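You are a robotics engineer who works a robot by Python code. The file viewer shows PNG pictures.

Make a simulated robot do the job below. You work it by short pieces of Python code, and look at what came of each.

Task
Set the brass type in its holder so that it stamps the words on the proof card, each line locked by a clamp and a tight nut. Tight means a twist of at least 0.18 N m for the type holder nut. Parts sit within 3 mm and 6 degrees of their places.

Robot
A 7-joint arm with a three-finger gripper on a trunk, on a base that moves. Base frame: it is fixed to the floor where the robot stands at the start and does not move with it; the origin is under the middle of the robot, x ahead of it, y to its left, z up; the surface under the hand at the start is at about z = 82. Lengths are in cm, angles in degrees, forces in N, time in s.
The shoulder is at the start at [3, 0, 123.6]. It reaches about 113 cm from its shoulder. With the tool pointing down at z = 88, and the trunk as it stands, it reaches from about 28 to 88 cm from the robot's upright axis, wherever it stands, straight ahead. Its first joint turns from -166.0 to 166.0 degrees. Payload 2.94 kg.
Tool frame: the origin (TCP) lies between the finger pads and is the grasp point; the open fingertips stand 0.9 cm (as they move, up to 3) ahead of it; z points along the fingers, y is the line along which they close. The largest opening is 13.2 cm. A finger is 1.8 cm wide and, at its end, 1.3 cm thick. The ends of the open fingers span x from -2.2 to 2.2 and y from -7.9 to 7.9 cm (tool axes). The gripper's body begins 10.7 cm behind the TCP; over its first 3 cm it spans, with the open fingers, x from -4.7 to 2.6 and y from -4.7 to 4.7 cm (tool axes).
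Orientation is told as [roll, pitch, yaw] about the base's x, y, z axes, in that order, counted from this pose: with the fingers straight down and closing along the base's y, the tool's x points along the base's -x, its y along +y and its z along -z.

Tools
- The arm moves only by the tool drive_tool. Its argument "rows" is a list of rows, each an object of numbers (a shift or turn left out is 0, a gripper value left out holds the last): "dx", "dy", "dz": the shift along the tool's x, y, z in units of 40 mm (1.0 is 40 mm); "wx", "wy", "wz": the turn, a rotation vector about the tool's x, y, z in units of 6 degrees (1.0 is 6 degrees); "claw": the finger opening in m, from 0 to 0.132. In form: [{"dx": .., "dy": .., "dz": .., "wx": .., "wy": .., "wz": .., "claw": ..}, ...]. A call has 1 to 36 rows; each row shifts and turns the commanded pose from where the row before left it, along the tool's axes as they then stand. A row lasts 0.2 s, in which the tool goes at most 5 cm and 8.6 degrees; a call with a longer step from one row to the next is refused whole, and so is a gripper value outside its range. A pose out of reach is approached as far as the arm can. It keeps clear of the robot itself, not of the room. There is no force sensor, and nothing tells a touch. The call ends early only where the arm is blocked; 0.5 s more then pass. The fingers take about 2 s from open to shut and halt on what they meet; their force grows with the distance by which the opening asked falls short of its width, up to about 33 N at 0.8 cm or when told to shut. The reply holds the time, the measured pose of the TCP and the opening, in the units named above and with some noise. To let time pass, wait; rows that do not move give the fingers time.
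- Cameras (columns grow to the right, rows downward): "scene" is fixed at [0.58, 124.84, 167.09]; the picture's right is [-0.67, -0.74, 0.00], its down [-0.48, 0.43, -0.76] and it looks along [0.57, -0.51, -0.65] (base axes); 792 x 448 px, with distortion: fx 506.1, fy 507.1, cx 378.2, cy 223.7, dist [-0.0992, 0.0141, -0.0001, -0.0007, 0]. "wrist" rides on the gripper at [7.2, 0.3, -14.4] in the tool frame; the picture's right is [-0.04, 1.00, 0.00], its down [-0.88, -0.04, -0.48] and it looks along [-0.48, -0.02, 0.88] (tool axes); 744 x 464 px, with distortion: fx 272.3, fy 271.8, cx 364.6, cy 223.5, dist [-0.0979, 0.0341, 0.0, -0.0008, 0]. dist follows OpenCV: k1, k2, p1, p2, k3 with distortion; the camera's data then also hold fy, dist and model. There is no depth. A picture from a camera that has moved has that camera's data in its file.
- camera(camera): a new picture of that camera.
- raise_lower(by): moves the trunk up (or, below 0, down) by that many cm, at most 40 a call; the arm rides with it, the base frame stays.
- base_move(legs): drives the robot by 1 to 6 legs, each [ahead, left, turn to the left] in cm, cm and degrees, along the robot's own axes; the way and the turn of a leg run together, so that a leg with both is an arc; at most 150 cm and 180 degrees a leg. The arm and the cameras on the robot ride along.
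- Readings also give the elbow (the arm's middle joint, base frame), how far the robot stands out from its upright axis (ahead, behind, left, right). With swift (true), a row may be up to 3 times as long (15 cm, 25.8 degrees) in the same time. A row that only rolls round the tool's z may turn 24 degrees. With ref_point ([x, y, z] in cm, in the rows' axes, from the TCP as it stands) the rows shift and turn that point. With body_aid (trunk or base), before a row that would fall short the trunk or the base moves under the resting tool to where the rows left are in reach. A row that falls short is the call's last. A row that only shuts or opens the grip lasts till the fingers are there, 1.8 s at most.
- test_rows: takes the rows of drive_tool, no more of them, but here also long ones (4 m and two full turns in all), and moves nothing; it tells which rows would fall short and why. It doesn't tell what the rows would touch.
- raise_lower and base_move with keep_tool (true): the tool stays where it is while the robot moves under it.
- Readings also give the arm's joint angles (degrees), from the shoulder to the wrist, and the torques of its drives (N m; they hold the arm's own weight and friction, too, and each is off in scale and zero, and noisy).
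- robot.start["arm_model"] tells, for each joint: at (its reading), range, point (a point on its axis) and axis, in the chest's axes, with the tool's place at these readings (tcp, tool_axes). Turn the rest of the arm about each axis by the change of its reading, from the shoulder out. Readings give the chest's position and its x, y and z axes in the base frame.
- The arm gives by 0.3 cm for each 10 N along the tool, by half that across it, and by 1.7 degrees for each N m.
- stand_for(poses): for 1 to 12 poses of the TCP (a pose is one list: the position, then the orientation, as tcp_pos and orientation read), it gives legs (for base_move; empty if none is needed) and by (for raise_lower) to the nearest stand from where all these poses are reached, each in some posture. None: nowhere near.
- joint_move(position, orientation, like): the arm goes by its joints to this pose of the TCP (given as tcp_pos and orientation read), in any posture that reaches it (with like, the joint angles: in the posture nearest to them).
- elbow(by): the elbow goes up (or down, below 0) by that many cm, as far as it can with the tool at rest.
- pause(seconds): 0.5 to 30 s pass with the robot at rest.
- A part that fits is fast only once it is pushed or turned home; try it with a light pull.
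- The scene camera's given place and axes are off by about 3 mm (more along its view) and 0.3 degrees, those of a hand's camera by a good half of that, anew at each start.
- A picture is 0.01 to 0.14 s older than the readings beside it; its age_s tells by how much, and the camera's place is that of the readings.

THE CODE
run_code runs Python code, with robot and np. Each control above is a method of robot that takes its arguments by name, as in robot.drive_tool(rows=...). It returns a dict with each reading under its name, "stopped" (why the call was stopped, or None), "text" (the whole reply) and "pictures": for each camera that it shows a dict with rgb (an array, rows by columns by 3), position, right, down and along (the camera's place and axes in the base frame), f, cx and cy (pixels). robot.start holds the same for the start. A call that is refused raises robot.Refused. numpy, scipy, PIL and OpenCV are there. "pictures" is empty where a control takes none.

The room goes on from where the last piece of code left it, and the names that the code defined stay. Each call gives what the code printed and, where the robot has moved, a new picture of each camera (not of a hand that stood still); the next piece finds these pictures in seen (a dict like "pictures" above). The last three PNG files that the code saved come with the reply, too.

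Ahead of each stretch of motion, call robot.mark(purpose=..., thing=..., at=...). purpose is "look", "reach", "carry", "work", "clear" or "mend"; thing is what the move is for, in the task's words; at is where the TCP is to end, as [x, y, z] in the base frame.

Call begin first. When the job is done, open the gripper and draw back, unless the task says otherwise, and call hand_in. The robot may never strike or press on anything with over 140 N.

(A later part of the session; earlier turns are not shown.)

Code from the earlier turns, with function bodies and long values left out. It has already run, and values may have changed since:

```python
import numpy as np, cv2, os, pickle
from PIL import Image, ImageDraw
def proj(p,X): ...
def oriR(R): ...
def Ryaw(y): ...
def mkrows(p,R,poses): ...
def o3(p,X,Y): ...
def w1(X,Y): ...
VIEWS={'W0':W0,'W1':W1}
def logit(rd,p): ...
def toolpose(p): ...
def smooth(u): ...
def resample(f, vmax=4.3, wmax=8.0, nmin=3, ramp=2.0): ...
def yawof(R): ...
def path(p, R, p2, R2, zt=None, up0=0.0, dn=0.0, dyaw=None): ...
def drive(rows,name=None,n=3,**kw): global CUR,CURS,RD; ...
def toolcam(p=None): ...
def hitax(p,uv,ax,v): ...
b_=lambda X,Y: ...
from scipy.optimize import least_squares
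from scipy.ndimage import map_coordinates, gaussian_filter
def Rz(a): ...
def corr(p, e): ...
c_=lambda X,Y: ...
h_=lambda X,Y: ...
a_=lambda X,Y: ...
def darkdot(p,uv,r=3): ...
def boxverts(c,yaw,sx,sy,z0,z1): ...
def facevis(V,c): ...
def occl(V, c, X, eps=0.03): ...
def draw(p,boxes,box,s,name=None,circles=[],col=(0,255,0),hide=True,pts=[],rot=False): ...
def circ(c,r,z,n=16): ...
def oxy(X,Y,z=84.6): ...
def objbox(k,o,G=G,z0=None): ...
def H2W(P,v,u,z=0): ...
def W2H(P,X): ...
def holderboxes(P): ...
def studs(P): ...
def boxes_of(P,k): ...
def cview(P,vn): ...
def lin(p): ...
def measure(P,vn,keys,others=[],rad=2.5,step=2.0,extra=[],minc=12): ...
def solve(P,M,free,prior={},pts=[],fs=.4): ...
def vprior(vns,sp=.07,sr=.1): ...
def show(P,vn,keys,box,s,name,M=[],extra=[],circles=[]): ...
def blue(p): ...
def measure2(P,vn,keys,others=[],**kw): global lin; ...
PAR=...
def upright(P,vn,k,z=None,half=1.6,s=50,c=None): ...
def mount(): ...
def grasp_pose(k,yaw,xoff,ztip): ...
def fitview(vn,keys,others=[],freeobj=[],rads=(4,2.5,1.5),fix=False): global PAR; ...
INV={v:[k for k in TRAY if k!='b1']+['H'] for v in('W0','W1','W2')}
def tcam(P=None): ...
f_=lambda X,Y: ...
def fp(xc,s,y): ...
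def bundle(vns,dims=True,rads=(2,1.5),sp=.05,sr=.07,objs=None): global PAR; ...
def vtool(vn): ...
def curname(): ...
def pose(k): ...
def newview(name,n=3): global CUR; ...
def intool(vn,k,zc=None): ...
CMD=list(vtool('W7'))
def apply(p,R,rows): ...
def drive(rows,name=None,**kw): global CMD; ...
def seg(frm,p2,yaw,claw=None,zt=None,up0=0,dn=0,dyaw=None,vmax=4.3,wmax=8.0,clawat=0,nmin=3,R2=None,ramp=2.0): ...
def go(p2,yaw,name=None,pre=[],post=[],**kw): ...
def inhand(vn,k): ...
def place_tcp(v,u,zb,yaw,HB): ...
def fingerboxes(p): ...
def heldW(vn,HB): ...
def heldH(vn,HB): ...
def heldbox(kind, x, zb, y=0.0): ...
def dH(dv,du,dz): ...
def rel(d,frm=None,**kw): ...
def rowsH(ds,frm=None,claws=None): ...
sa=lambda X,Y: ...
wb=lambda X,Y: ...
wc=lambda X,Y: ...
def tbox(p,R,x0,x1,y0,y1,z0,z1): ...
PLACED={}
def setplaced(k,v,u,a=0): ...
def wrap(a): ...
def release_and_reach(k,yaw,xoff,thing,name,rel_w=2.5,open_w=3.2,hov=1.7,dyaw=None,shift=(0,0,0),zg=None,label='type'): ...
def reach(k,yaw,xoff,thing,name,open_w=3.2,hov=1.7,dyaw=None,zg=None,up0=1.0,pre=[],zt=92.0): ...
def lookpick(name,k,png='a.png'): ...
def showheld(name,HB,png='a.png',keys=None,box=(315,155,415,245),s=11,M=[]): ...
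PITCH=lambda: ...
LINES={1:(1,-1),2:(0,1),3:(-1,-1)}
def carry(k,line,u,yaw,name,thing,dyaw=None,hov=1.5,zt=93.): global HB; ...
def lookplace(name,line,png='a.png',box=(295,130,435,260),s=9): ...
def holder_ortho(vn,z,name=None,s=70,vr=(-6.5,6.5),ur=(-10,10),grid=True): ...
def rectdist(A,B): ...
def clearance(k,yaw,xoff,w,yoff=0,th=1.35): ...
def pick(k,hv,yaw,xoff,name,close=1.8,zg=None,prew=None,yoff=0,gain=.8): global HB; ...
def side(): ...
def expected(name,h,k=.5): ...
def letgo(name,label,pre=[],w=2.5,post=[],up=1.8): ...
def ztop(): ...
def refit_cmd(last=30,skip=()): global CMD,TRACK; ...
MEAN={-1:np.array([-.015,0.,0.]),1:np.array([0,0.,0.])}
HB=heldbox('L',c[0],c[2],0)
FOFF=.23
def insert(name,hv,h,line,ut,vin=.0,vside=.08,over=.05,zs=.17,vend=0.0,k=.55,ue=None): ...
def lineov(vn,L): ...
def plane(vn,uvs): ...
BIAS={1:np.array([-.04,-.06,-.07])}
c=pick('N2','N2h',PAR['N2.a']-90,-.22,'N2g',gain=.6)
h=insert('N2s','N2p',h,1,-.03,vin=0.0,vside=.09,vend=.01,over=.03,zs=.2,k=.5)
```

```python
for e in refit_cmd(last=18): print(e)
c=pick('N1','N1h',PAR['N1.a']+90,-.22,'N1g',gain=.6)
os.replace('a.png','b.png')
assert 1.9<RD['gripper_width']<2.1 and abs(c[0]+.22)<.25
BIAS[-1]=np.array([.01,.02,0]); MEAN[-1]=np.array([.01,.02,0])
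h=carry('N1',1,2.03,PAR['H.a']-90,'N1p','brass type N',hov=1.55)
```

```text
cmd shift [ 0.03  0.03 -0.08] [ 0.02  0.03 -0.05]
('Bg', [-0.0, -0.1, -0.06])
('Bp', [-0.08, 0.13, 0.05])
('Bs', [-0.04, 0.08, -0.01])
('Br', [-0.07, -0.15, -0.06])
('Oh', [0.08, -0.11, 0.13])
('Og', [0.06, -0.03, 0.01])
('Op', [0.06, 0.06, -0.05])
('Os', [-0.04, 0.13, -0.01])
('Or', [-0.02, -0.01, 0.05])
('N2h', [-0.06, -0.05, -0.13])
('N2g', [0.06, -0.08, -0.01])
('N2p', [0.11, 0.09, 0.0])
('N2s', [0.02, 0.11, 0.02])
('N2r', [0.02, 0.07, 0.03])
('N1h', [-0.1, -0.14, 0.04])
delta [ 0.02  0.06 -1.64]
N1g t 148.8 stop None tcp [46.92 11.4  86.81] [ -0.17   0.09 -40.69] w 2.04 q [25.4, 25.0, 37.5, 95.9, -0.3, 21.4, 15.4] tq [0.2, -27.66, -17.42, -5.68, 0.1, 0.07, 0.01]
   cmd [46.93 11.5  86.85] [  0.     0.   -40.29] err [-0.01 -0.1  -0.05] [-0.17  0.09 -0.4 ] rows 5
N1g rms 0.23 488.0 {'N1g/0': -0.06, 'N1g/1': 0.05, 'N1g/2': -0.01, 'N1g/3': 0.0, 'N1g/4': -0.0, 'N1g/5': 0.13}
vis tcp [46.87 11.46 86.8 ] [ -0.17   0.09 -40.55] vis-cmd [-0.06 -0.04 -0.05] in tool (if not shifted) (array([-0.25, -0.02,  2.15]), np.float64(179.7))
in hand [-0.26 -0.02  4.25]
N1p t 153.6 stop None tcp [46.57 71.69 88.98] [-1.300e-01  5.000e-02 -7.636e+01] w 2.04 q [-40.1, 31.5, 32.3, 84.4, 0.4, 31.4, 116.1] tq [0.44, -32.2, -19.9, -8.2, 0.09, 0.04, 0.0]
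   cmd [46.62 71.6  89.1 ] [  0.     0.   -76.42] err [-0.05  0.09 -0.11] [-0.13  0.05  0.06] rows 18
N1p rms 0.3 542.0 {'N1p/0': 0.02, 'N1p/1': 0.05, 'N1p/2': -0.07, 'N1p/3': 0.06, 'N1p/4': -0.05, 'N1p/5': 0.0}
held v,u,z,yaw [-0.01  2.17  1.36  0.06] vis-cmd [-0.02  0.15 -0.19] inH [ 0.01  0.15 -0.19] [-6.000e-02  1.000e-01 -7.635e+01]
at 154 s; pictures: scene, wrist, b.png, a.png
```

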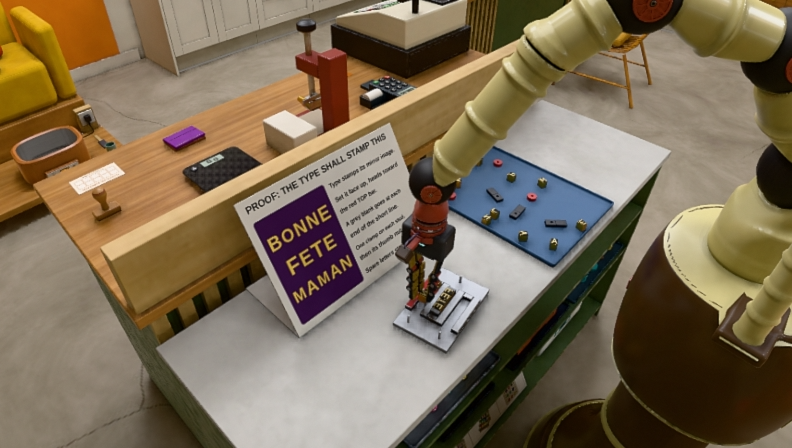

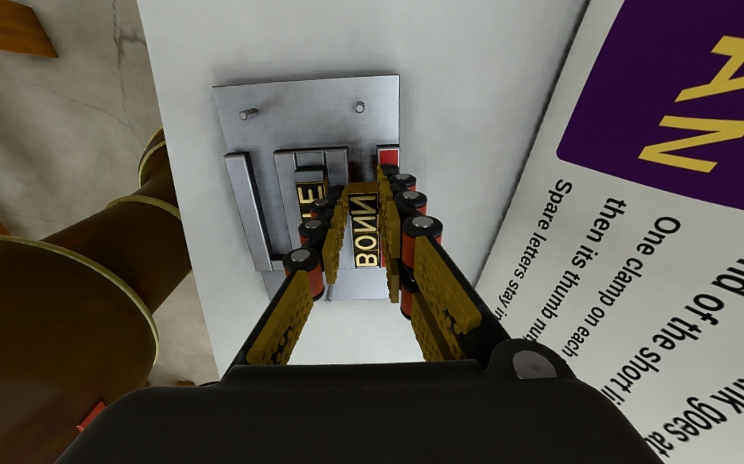

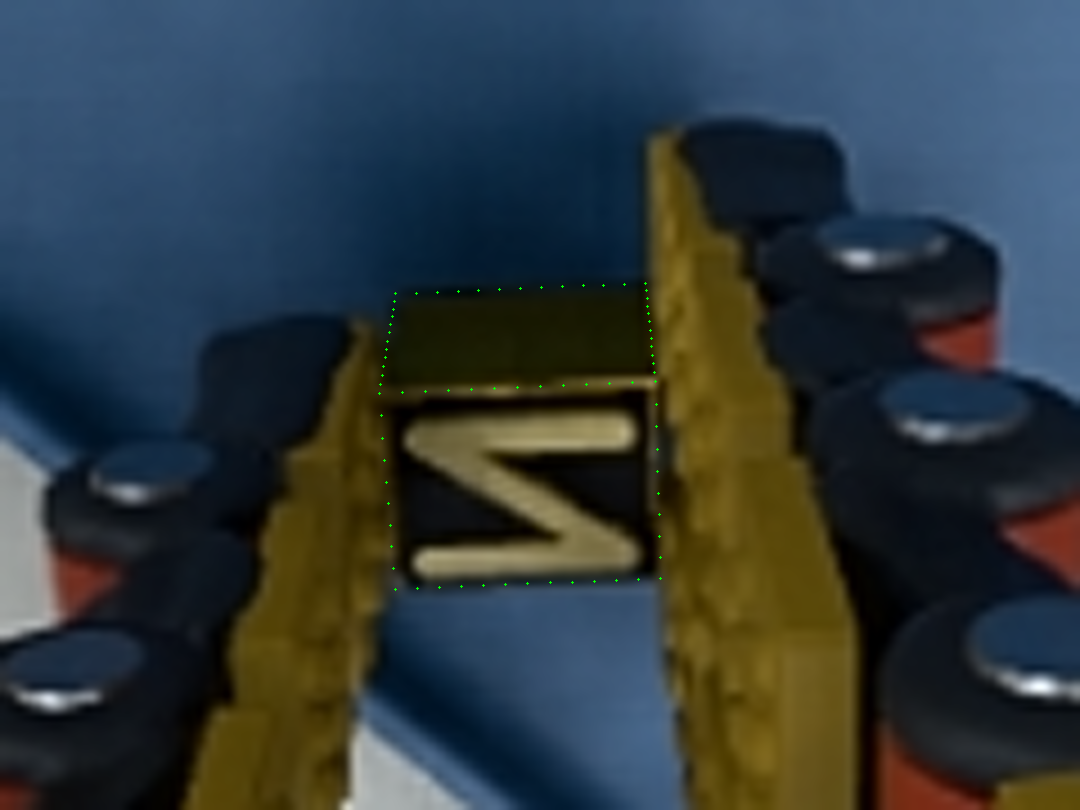

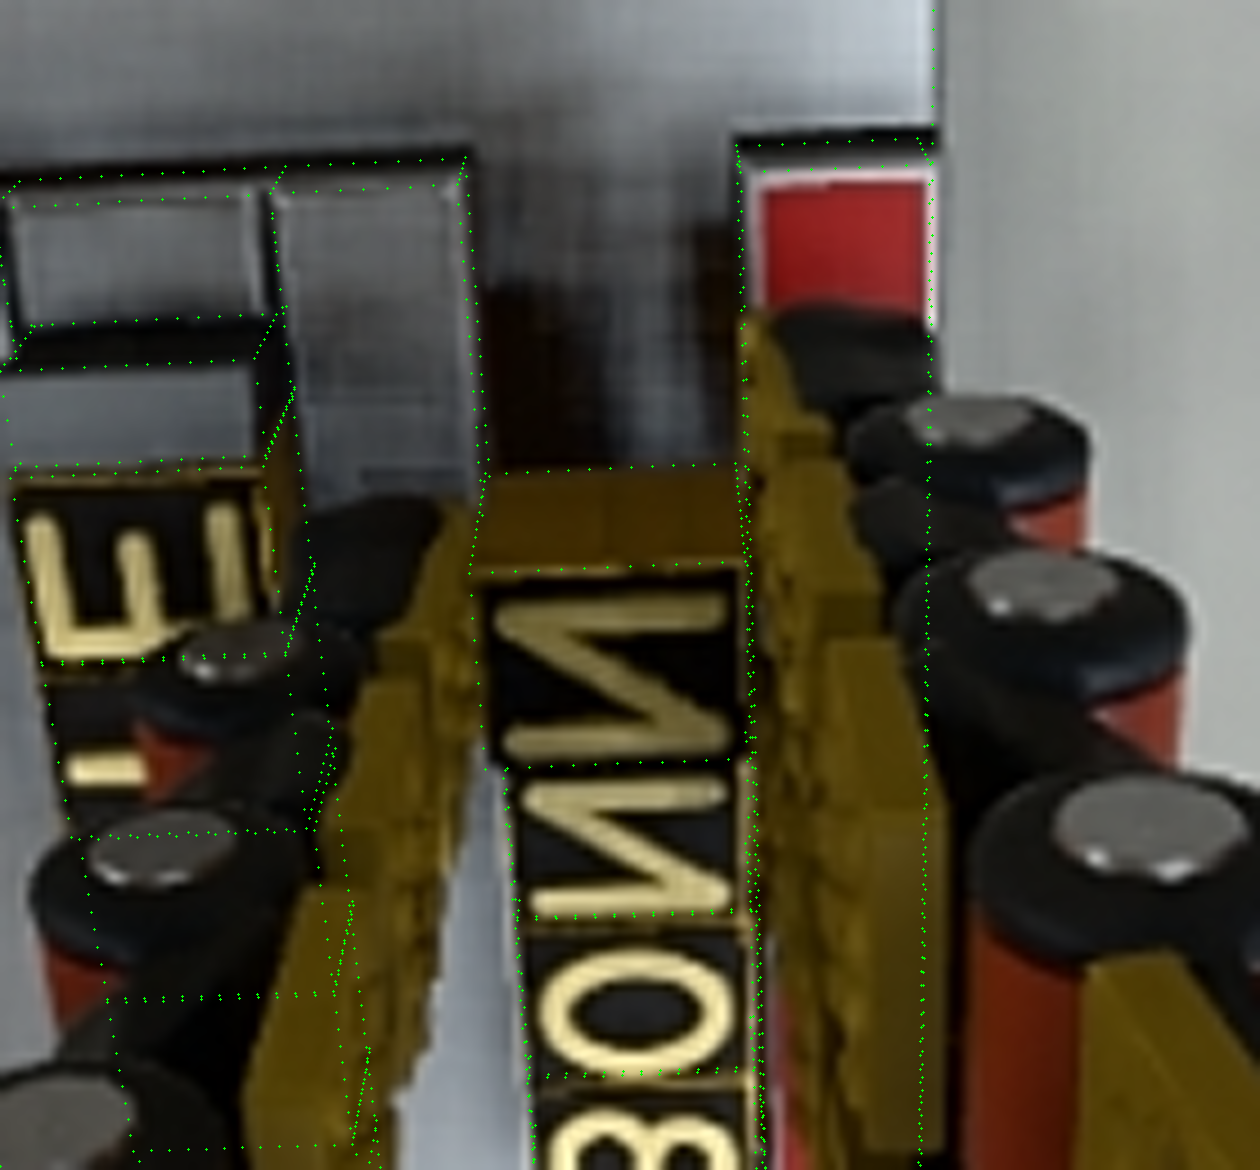

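```python
MEAN[-1]=np.array([.02,.08,-.02])
h=insert('N1s','N1p',h,1,1.56,vin=0.02,vside=.1,vend=.01,over=.03,zs=.2,k=.55)
```

```text
expected now [-0.    2.14  1.43]
N1s t 155.6 stop None tcp [46.73 71.05 87.81] [ 1.000e-02  2.400e-01 -7.651e+01] w 2.04 q [-39.5, 32.2, 32.8, 84.2, 0.6, 30.3, 115.4] tq [0.47, -32.24, -19.23, -7.24, -0.1, 0.14, 0.03]
   cmd [46.78 71.01 87.86] [  0.     0.   -76.42] err [-0.04  0.04 -0.05] [ 0.01  0.24 -0.09] rows 8
N1s rms 0.32 592.0 {'N1s/0': 0.07, 'N1s/1': 0.0, 'N1s/2': 0.07, 'N1s/3': 0.09, 'N1s/4': -0.04, 'N1s/5': 0.08}
held v,u,z,yaw [ 0.06  1.48  0.32 -0.01] vis-cmd [0.05 0.06 0.01] inH [0.06 0.05 0.01] [ 7.000e-02  3.200e-01 -7.643e+01]
at 156 s; pictures: scene, wrist, a.png
```

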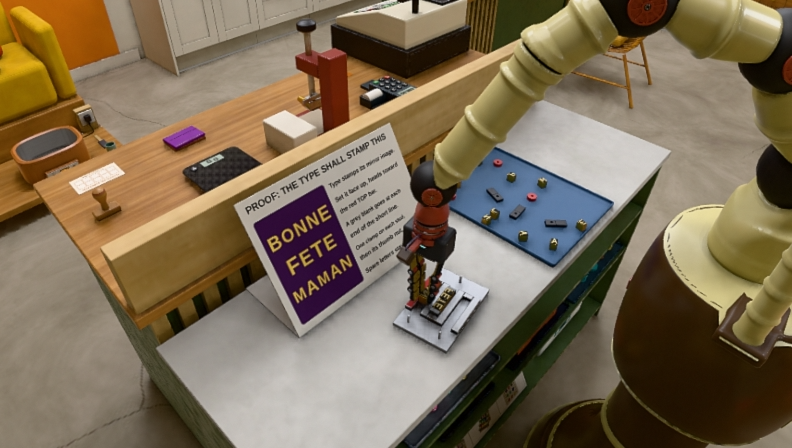

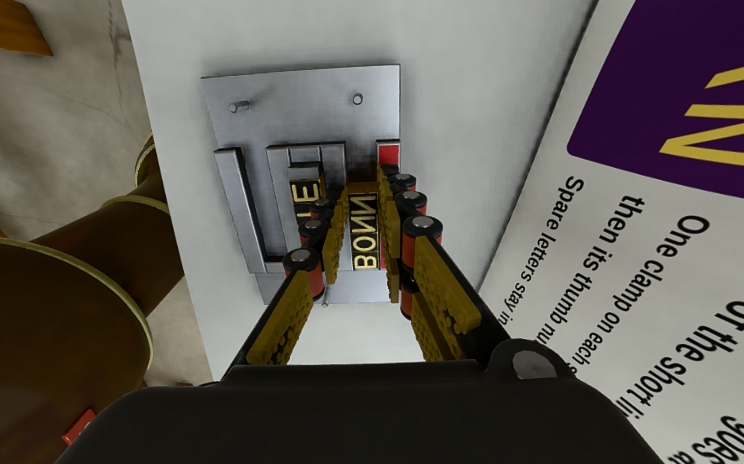

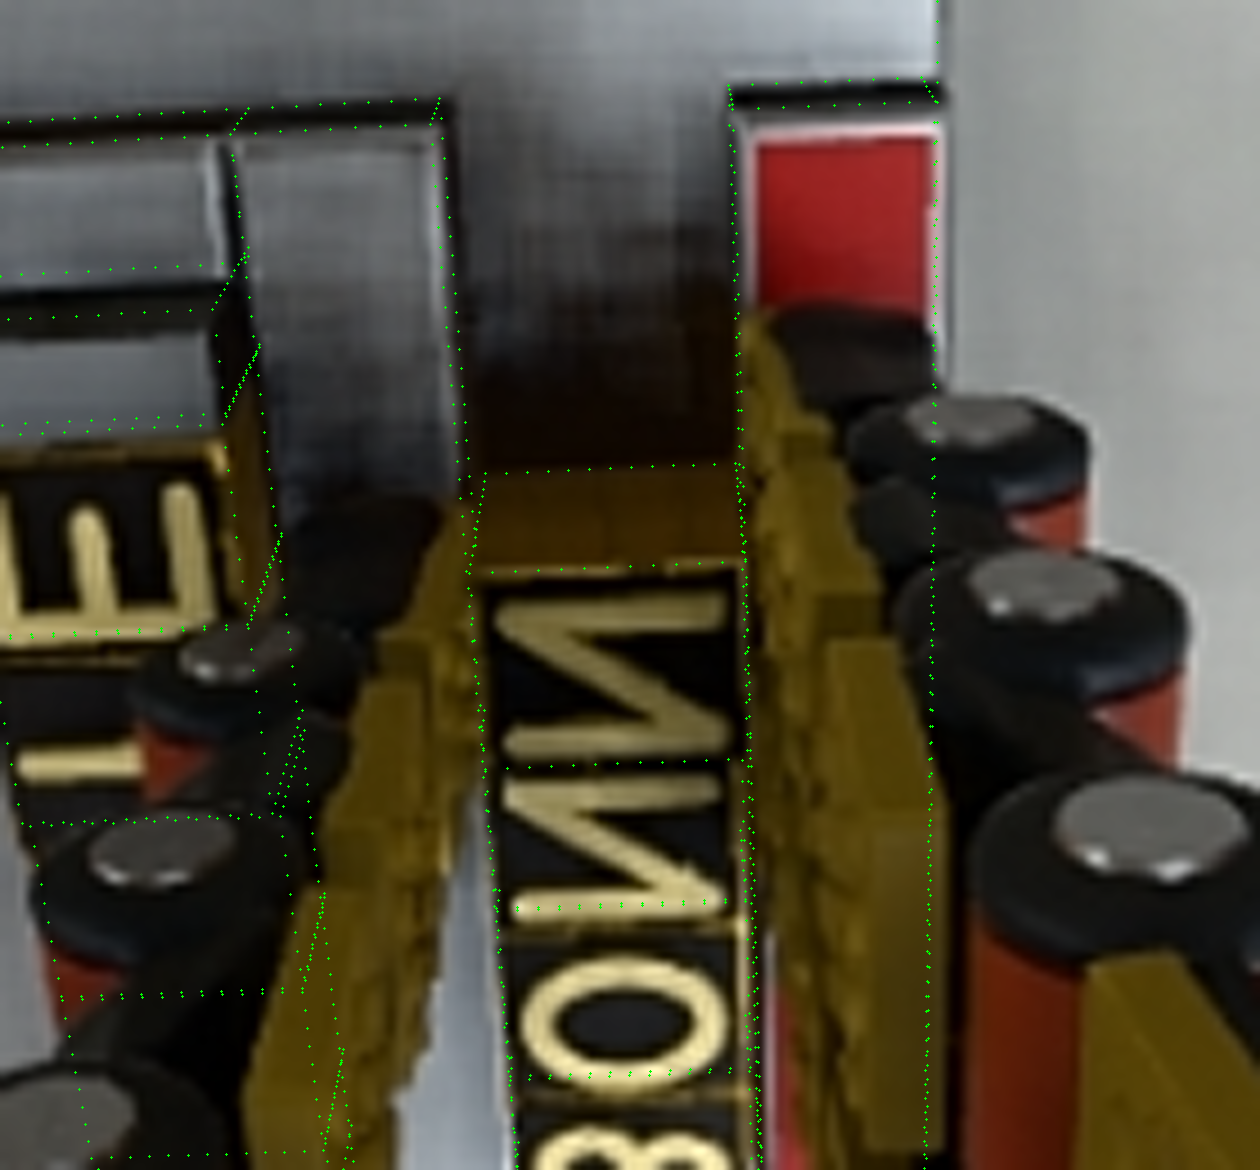

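```python
def ringfit(p,uv,r,search=3.0):
    # centre of the dark ring round a stud's top
    g=gaussian_filter(p['rgb'].astype(np.float32).mean(2),.4); a=np.arange(24)*np.pi/12; best=None
    def sc(c,r):
        f=lambda rr: map_coordinates(g,[c[1]+rr*np.sin(a),c[0]+rr*np.cos(a)],order=1)
        return np.mean(np.tanh((f(r*.45)-f(r))/40))
    for st,n in((.5,search),(.1,.5)):
        c0=np.array(uv) if best is None else best[1]
        for dx in np.arange(-n,n+.01,st):
            for dy in np.arange(-n,n+.01,st):
                s=sc(c0+[dx,dy],r)
                if best is None or s>best[0]: best=(s,c0+[dx,dy])
    return best
def studobs(vn,which=(0,1,2)):
    q=cview(PAR,vn); out=[]; FB=fingerboxes(VIEWS[vn])+[b for k in PLACED for b in boxes_of(PAR,k)]
    for i in which:
        X=studs(PAR)[i]+[0,0,PAR['sh']]; d=X-q['position']
        if any(occl(U,q['position'],X[None],eps=-.3)[0] for U in FB): continue
        if np.degrees(np.arctan2(np.hypot(*d[:2]),-d[2]))>33: continue
        uv=proj(q,X); r=.26*q['f']/(d@q['along'])
        if not(10<uv[0]<734 and 10<uv[1]<355): continue
        s,c=ringfit(VIEWS[vn],uv,r); out.append((i,c,s,(c-uv).round(1)))
    return out
HV=['W8','W9','W10','W12','E3p','E3q','E3s','E3r','Tp','Ts','Tr','E2p','E2s','E2r','Fp','Fs','Fr','b2p','b2s','b2r','Bp','Bs','Br','Op','Os','Or','N2p','N2s','N2r','N1p','N1s']
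SO={v:studobs(v) for v in HV}
for v in HV: print(v,[(i,round(float(s),2),d.tolist()) for i,c,s,d in SO[v]])
t=[]
for v in ['W8','E3r','Tr','Fp','b2s','Bs','Os','N1p','N1s']:
    for i,c,s,d in SO[v]:
        im=draw(VIEWS[v],[],(c[0]-9,c[1]-9,int(c[0]-9)+18,int(c[1]-9)+18),10,pts=[c]); t.append(im)
t+= [t[0]*0]*(-len(t)%7)
Image.fromarray(np.vstack([np.hstack(t[i:i+7]) for i in range(0,len(t),7)])).save('a.png')
```

```text
W8 [(0, 0.97, [0.7, 0.3]), (2, 0.73, [0.3, 0.6])]
W9 [(0, 0.97, [0.7, 0.8]), (2, 0.79, [-0.3, 0.8])]
W10 [(0, 0.98, [0.7, 0.7]), (2, 0.86, [-0.2, 0.7])]
W12 [(0, 0.97, [1.0, 0.9]), (2, 0.84, [0.0, 1.3])]
E3p [(0, 0.99, [1.0, 0.6]), (2, 0.85, [0.1, 0.8])]
E3q [(0, 0.98, [0.7, 1.1]), (2, 0.82, [-0.3, 0.9])]
E3s [(0, 0.99, [0.7, 1.4]), (2, 0.79, [0.2, 1.2])]
E3r [(0, 0.99, [0.7, 1.3]), (2, 0.86, [-0.1, 1.3])]
Tp [(0, 0.99, [0.7, 0.8]), (2, 0.84, [0.1, 0.6])]
Ts [(0, 0.99, [0.8, 1.0]), (2, 0.81, [-0.3, 1.0])]
Tr [(0, 0.99, [0.8, 0.7]), (2, 0.82, [0.3, 0.8])]
E2p [(0, 0.98, [0.9, 0.5]), (2, 0.72, [-0.3, 0.6])]
E2s [(0, 0.98, [0.7, 1.0]), (2, 0.78, [-0.2, 0.9])]
E2r [(0, 0.99, [0.9, 0.5]), (2, 0.8, [0.2, 0.5])]
Fp [(1, 0.91, [-0.1, 1.8])]
Fs [(1, 0.93, [0.2, 1.6])]
Fr [(1, 0.92, [0.2, 1.4])]
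b2p [(1, 0.8, [0.1, 1.8])]
b2s [(1, 0.71, [0.3, 1.5])]
b2r [(1, 0.77, [0.2, 1.6])]
Bp [(1, 0.79, [0.2, 2.2])]
Bs [(1, 0.74, [0.5, 1.7])]
Br [(1, 0.68, [0.5, 1.4])]
Op [(0, 0.94, [0.8, 0.9]), (2, 0.58, [-0.9, 0.9])]
Os [(0, 0.95, [1.0, 0.6]), (2, 0.56, [-1.1, 0.7])]
Or [(0, 0.94, [0.7, 0.6]), (2, 0.61, [-0.9, 0.5])]
N2p [(0, 0.94, [0.7, 0.9]), (2, 0.63, [-0.6, 0.7])]
N2s [(0, 0.96, [0.9, 0.9]), (2, 0.64, [-0.9, 0.8])]
N2r [(0, 0.96, [0.8, 0.9]), (2, 0.69, [-0.3, 0.7])]
N1p [(0, 0.96, [0.6, 0.7]), (2, 0.74, [-0.2, 0.7])]
N1s [(0, 0.97, [1.1, 3.1]), (2, 0.67, [-0.2, 2.8])]
at 156 s; pictures: a.png
```

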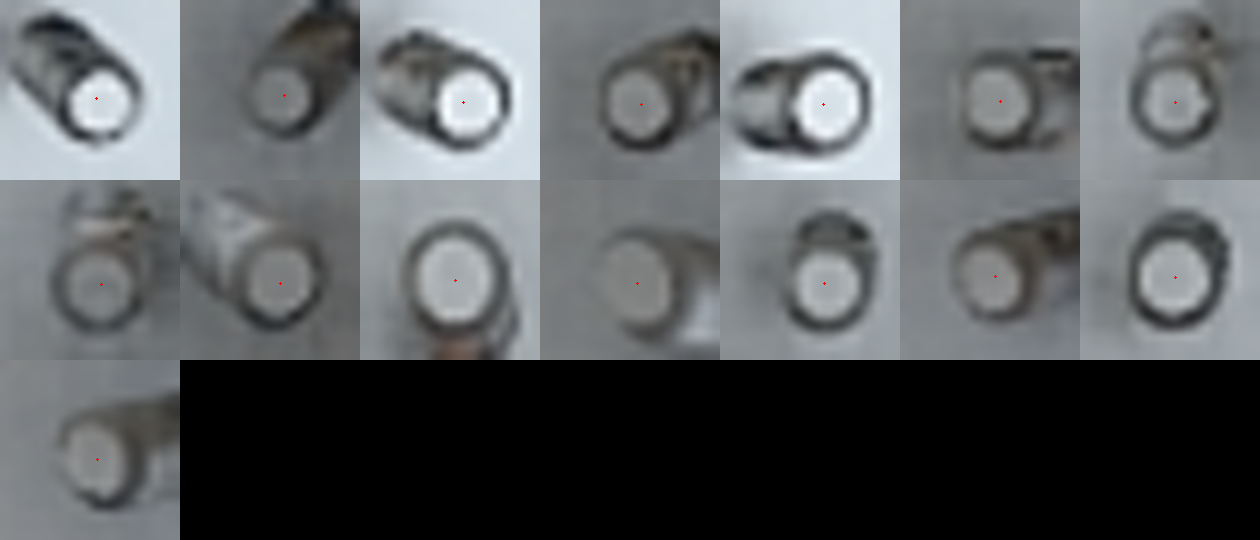

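```python
for i,(v,s) in enumerate(((1,1),(0,-1),(-1,1))): PAR['sv%d'%i]=v*PITCH(); PAR['su%d'%i]=s*7.93
def studs(P): return [H2W(P,P['sv%d'%i],P['su%d'%i],P['zp']) for i in range(3)]
def spts(vn,so,rep=12):
    return [(vn,(lambda P,i=i: studs(P)[i]+[0,0,P['sh']]),c,1.) for i,c,s,d in so if s>.5]*rep
use=[v for v in HV if v!='N1s']
def resid(x):
    P=dict(PAR); P.update(zip(['sv0','su0','sv1','su1','sv2','su2','sh'],x))
    return np.concatenate([proj(CV[v],studs(P)[i]+[0,0,P['sh']])-c for v in use for i,c,s,d in SO[v]])
CV={v:cview(PAR,v) for v in use}
ks=['sv0','su0','sv1','su1','sv2','su2','sh']; r=least_squares(resid,[PAR[k] for k in ks]); PAR.update(zip(ks,map(float,r.x))); print(r.x.round(3),np.sqrt(np.mean(r.fun**2)))
def fitholder(vn,others=None,verbose=True):
    global PAR
    pr=vprior([vn],.08,.08); so=studobs(vn); pts=spts(vn,so)
    if pts: PAR=solve(PAR,[],list(pr),pr,pts=pts,fs=3.)
    for rad in(2,1.5):
        M=measure2(PAR,vn,['H'],list(PLACED) if others is None else others,rad=rad)
        PAR=solve(PAR,M,list(pr),pr,pts=pts)
    q=cview(PAR,vn)
    if verbose: print(vn,'rms',round(PAR['rms'],2),[round(PAR[k],2) for k in pr],'studs',[(i,(c-proj(q,studs(PAR)[i]+[0,0,PAR['sh']])).round(1).tolist()) for i,c,s,d in so])
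def lookplace(name,line,png='a.png',box=(295,130,435,260),s=9):
    VIEWS[name]['held']=HB; INV[name]=['H']
    fitholder(name)
    h=heldH(name,HB); h[0]-=LINES[line][0]*PITCH(); h[2]-=FOFF
    p,R=vtool(name); print('held v,u,z,yaw',h.round(2),'vis-cmd inH',(Rz(PAR['H.a']).T@(p-CMD[0])).round(2),oriR(R).round(2))
    if png: showheld(name,HB,png,['H']+list(PLACED),box,s)
    return h
def letgo(name,label,pre=[],w=2.5,post=[],up=1.8):
    if pre: drive(pre,name+'d',n=1)
    robot.mark(purpose="clear",thing=label,at=(CMD[0]+[0,0,up]).round(1).tolist())
    rows=[dict(claw=w/100)]+post
    drive(rows+rel(np.array([0,0,up]),frm=apply(*CMD,rows),vmax=1.2),name)
    VIEWS[name]['held']=None; INV[name]=['H']; fitholder(name)
h=lookplace('N1s',1)
```

```text
[ 3.712  7.954 -0.008 -7.912 -3.67   7.958  2.097] 0.23097703143819898
N1s rms 0.32 [0.05, 0.13, 0.05, 0.05, -0.02, 0.06] studs [(0, [0.4, -0.0]), (2, [-0.2, -0.2])]
held v,u,z,yaw [ 0.06  1.59  0.31 -0.03] vis-cmd inH [ 0.06  0.17 -0.01] [ 4.000e-02  2.800e-01 -7.644e+01]
at 156 s; pictures: a.png
```

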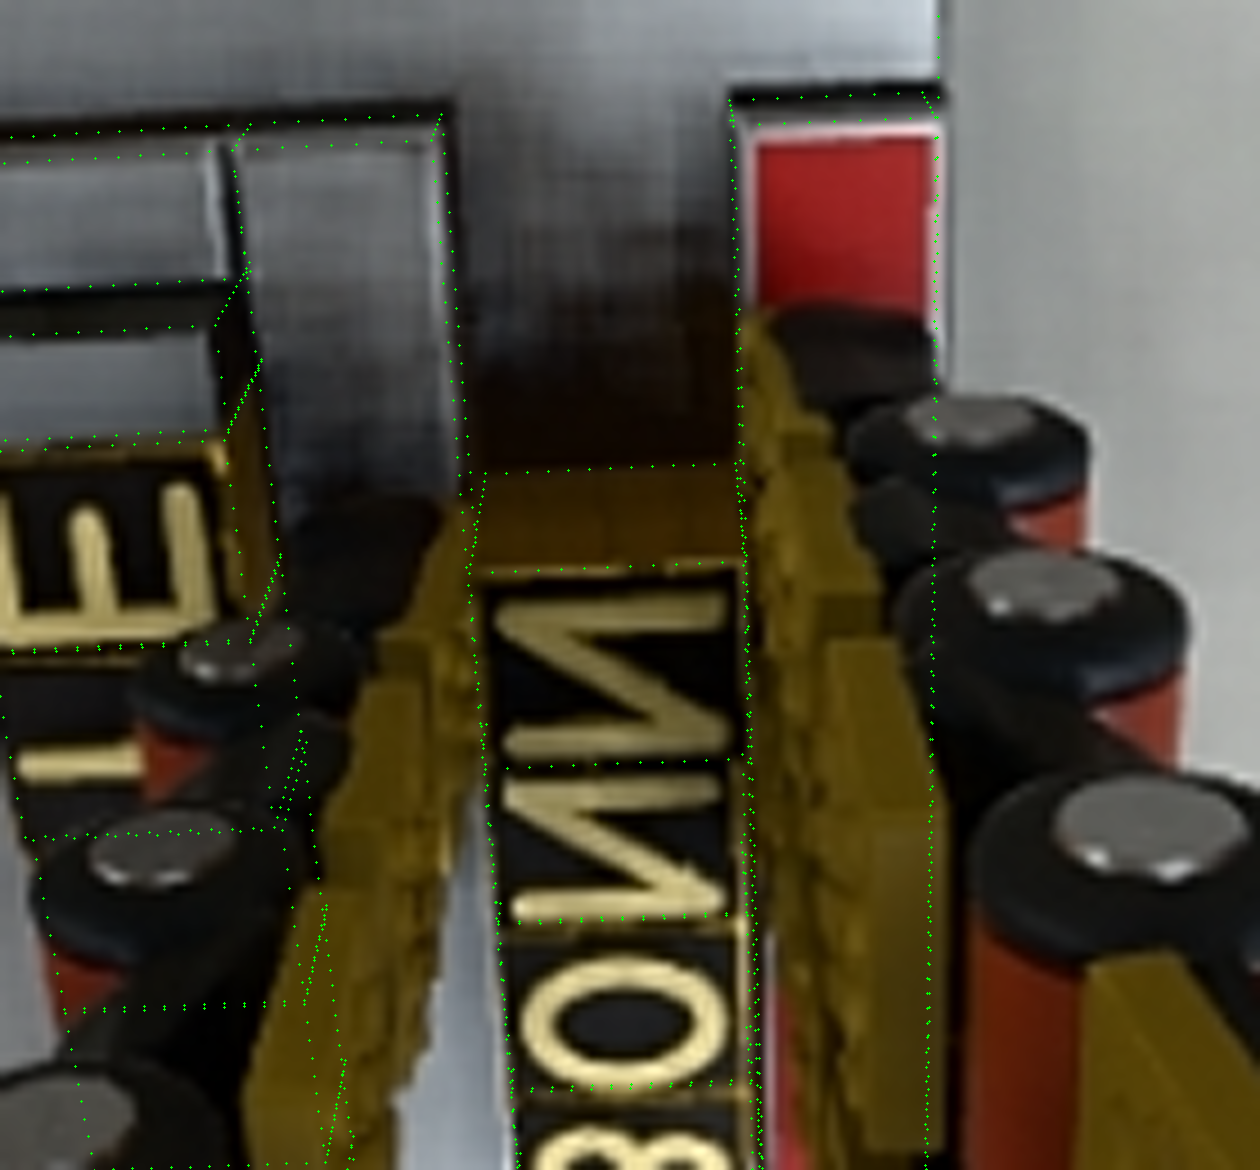

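```python
setplaced('N1',PITCH()+.04,1.56)
letgo('N1r','brass type N',pre=rowsH([(-.02,-.03,-.14),(0,0,-.15)]),w=2.4)
holder_ortho('N1r',ztop(),'b.png',s=110,vr=(-2,6),ur=(-5,6))
reach('E1',wrap(PAR['E1.a']+90),.22,'brass type E','E1h',open_w=2.9)
lookpick('E1h','E1')
```

```text
N1rd t 156.2 stop None tcp [46.66 71.17 87.77] [ 6.000e-02  4.000e-01 -7.636e+01] w 2.04 q [-39.4, 33.0, 31.3, 85.4, 0.8, 29.8, 115.1] tq [3.38, -30.37, -17.76, -6.28, -0.43, 0.4, -0.05]
   cmd [46.76 70.98 87.57] [  0.     0.   -76.42] err [-0.1  0.2  0.2] [0.06 0.4  0.06] rows 2
N1r t 158.1 stop None tcp [46.84 70.91 89.25] [-4.000e-02 -1.100e-01 -7.626e+01] w 2.39 q [-39.5, 31.7, 30.7, 86.0, 0.0, 31.4, 115.9] tq [0.06, -31.22, -19.47, -8.07, 0.18, -0.04, -0.01]
   cmd [46.76 70.98 89.37] [  0.     0.   -76.42] err [ 0.08 -0.07 -0.12] [-0.04 -0.11  0.16] rows 5
N1r rms 0.31 [-0.05, 0.13, 0.05, 0.03, 0.01, -0.09] studs [(0, [-0.1, -0.2]), (2, [-0.1, 0.2])]
E1h t 161.3 stop None tcp [37.12 23.72 88.62] [ 7.000e-02  5.000e-02 -9.915e+01] w 2.89 q [15.2, 10.9, 43.9, 114.2, 0.4, 10.8, 83.4] tq [-0.19, -20.46, -14.23, -3.36, 0.25, -0.09, -0.05]
   cmd [37.1  23.46 88.58] [  0.    0.  -99.1] err [0.01 0.26 0.04] [ 0.07  0.05 -0.05] rows 14
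E1h rms 0.23 513.0 {'E1h/0': 0.02, 'E1h/1': -0.09, 'E1h/2': -0.11, 'E1h/3': -0.07, 'E1h/4': 0.02, 'E1h/5': -0.04}
E1h rms 0.18 40.0 {'E1.x': 37.14, 'E1.y': 23.69, 'E1.a': 169.91}
vis tcp [37.13 23.61 88.52] [ 7.000e-02 -3.000e-02 -9.919e+01] vis-cmd [ 0.03  0.15 -0.06] in tool (array([ 0.08, -0.  ,  3.87]), np.float64(-179.1))
at 161 s; pictures: scene, wrist, b.png, a.png
```

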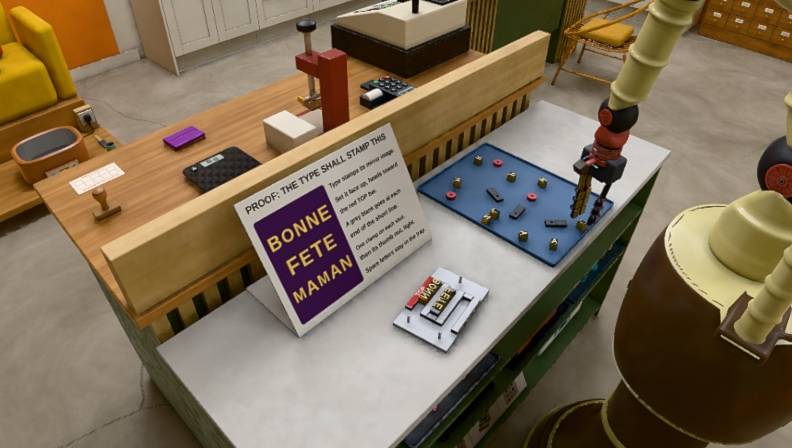

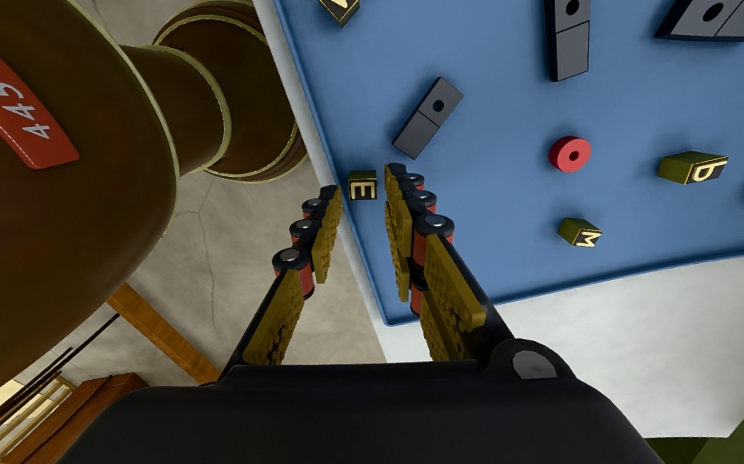

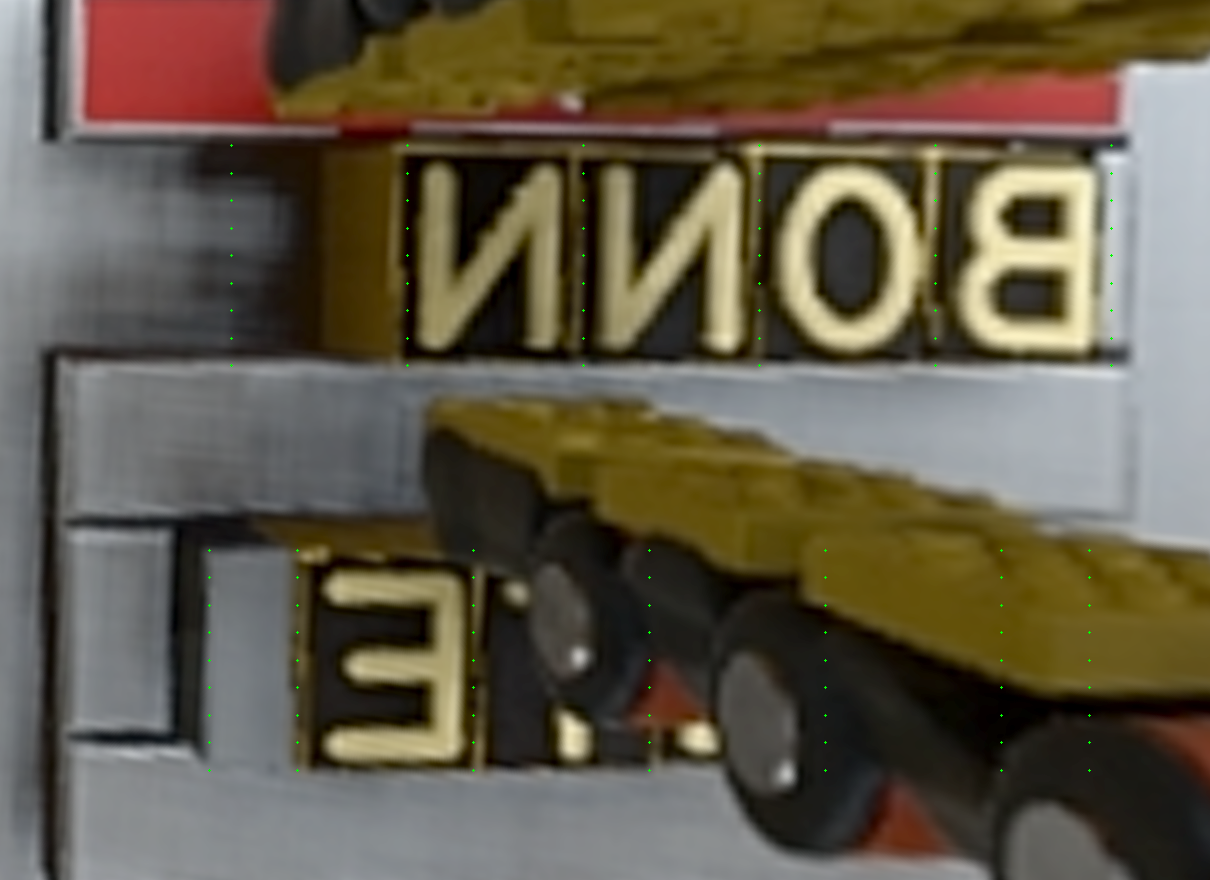

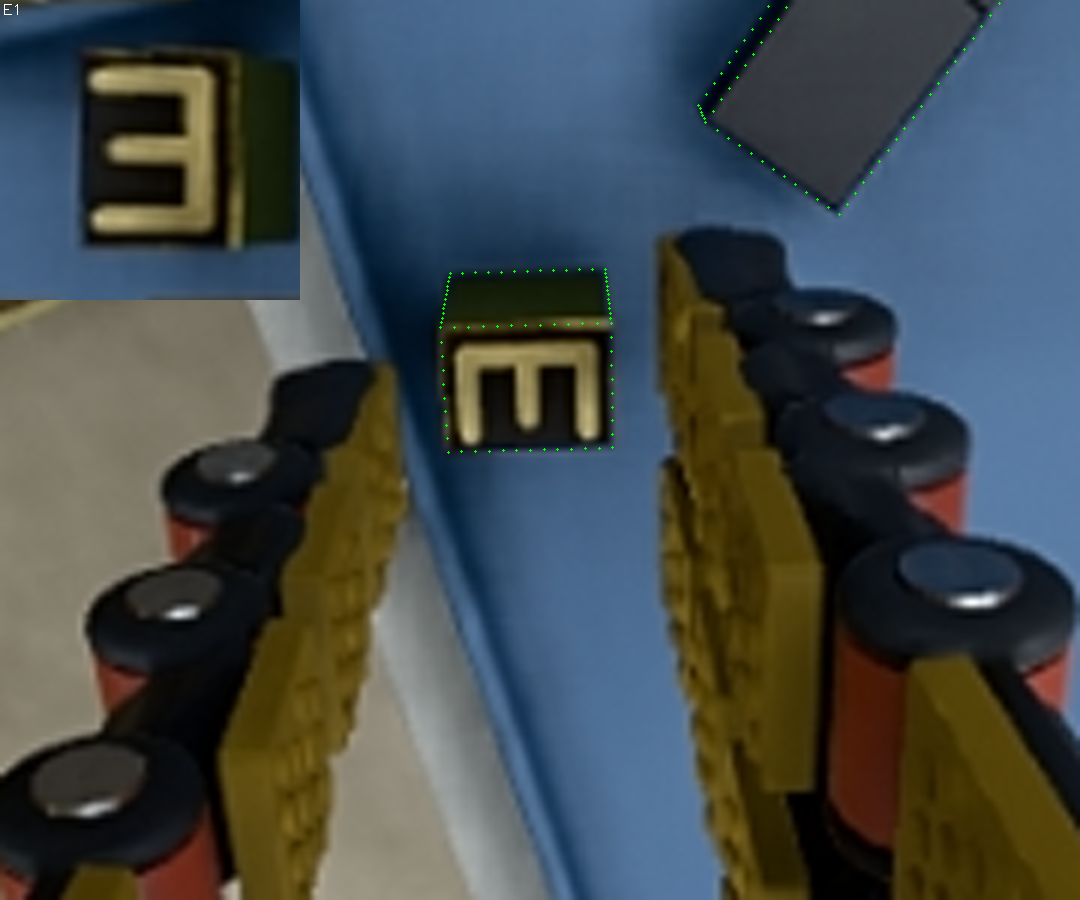

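```python
setplaced('N1',PITCH()+.03,1.6); setplaced('N2',PITCH()+.01,0); setplaced('O',PITCH()+.01,-1.62)
yw=wrap(PAR['E1.a']+90)
c=pick('E1','E1h',yw,.22,'E1g',gain=.7)
os.replace('a.png','b.png')
assert 1.9<RD['gripper_width']<2.1 and abs(c[0]-.22)<.25
BIAS[1]=np.array([-.06,-.03,-.02]); MEAN[1]=np.array([-.05,0,-.02])
h=carry('E1',1,3.65,PAR['H.a']+90,'E1p','brass type E',hov=1.55,dyaw=PAR['H.a']+90-yawof(CMD[1]))
```

```text
delta [-0.02 -0.09 -1.66]
E1g t 163.8 stop None tcp [37.22 23.49 87.05] [-8.0000e-02 -3.0000e-02 -1.0004e+02] w 1.97 q [15.4, 13.0, 44.8, 112.7, -0.4, 9.6, 85.1] tq [-0.33, -19.93, -14.01, -3.29, 0.17, -0.02, 0.01]
   cmd [37.09 23.37 86.92] [   0.      0.   -100.09] err [0.13 0.12 0.13] [-0.08 -0.03  0.04] rows 5
E1g rms 0.23 451.0 {'E1g/0': -0.03, 'E1g/1': -0.09, 'E1g/2': -0.1, 'E1g/3': -0.1, 'E1g/4': 0.02, 'E1g/5': -0.04}
vis tcp [37.17 23.37 86.97] [-8.0000e-02 -1.3000e-01 -1.0008e+02] vis-cmd [0.09 0.   0.05] in tool (if not shifted) (array([ 0.32, -0.08,  2.32]), np.float64(-180.0))
in hand [ 0.32 -0.08  4.42]
E1p t 170.2 stop None tcp [46.23 73.43 89.27] [-1.2000e-01 -2.0000e-02  1.0355e+02] w 1.97 q [-41.8, 32.3, 31.3, 83.7, -0.1, 32.2, -61.7] tq [0.58, -31.73, -20.14, -8.62, 0.25, 0.08, -0.06]
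   cmd [46.3  73.28 89.29] [  0.     0.   103.58] err [-0.07  0.15 -0.01] [-0.12 -0.02 -0.03] rows 29
E1p rms 0.38 [0.01, 0.02, 0.03, 0.01, 0.04, 0.1] studs [(0, [-0.4, 1.1])]
held v,u,z,yaw [0.03 3.86 1.59 0.07] vis-cmd inH [-0.04  0.19  0.02] [-8.0000e-02 -4.0000e-02  1.0365e+02]
at 170 s; pictures: scene, wrist, b.png, a.png
```

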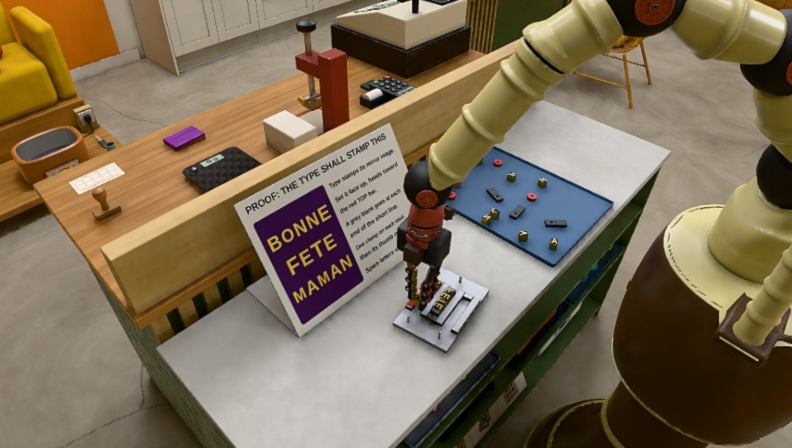

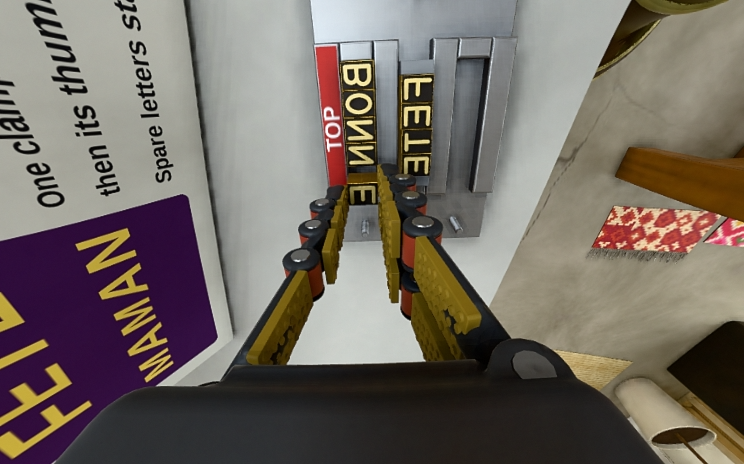

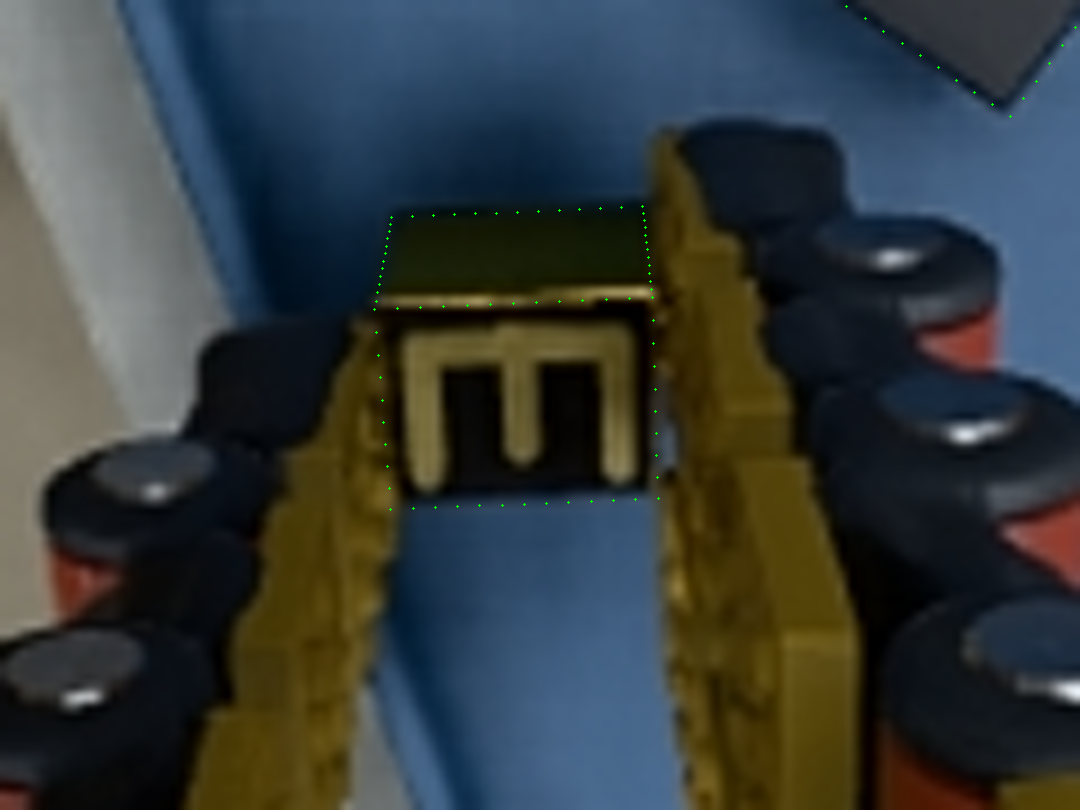

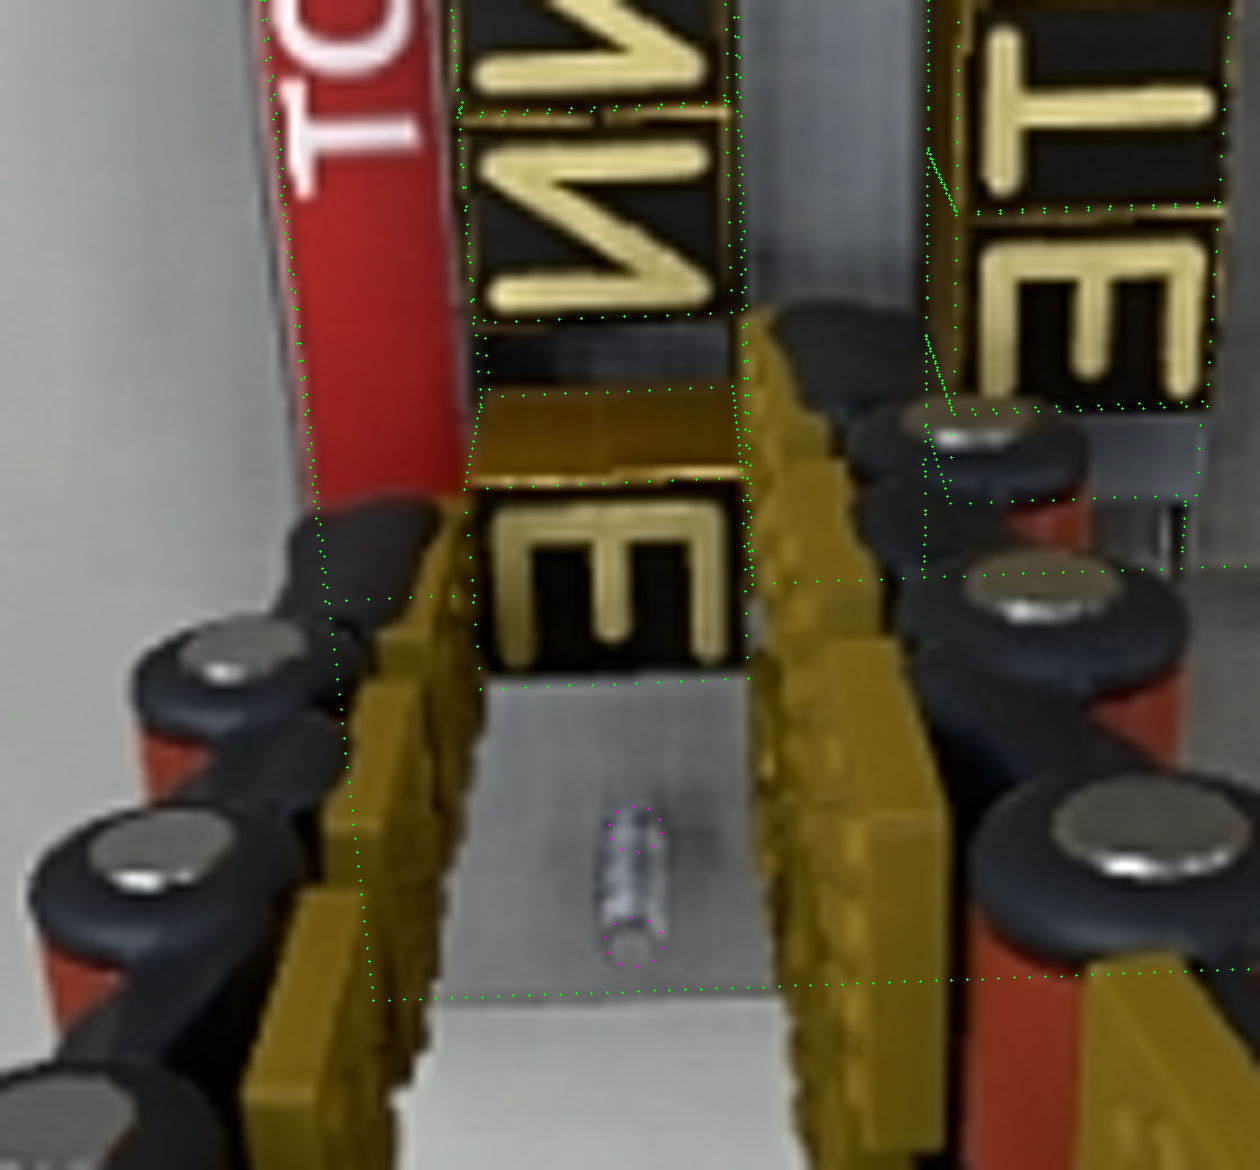

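```python
HB=heldbox('L',.37,4.42,0); h=lookplace('E1p',1,png=None)
MEAN[1]=np.array([-.04,.08,-.02])
h=insert('E1s','E1p',h,1,3.2,vin=0.0,vside=.08,vend=-.02,over=.04,zs=.2,k=.55)
```

```text
E1p rms 0.38 [0.01, 0.02, 0.04, 0.01, 0.04, 0.1] studs [(0, [-1.9, -3.5])]
held v,u,z,yaw [0.03 3.81 1.59 0.07] vis-cmd inH [-0.04  0.19  0.03] [-8.0000e-02 -5.0000e-02  1.0365e+02]
expected now [0.03 3.76 1.57]
E1s t 173.0 stop None tcp [46.37 72.91 87.88] [-2.7000e-01 -2.0000e-02  1.0359e+02] w 1.97 q [-41.2, 33.1, 31.8, 83.8, -0.1, 30.7, -62.3] tq [0.8, -31.88, -18.34, -7.36, 0.2, 0.64, -0.05]
   cmd [46.42 72.7  87.92] [  0.     0.   103.58] err [-0.05  0.21 -0.03] [-0.27 -0.02  0.01] rows 8
E1s rms 0.38 [0.0, -0.04, 0.03, 0.01, 0.07, 0.05] studs []
held v,u,z,yaw [0.03 3.2  0.2  0.06] vis-cmd inH [-0.03  0.18  0.  ] [-2.1000e-01 -4.0000e-02  1.0364e+02]
at 173 s; pictures: scene, wrist, a.png
```

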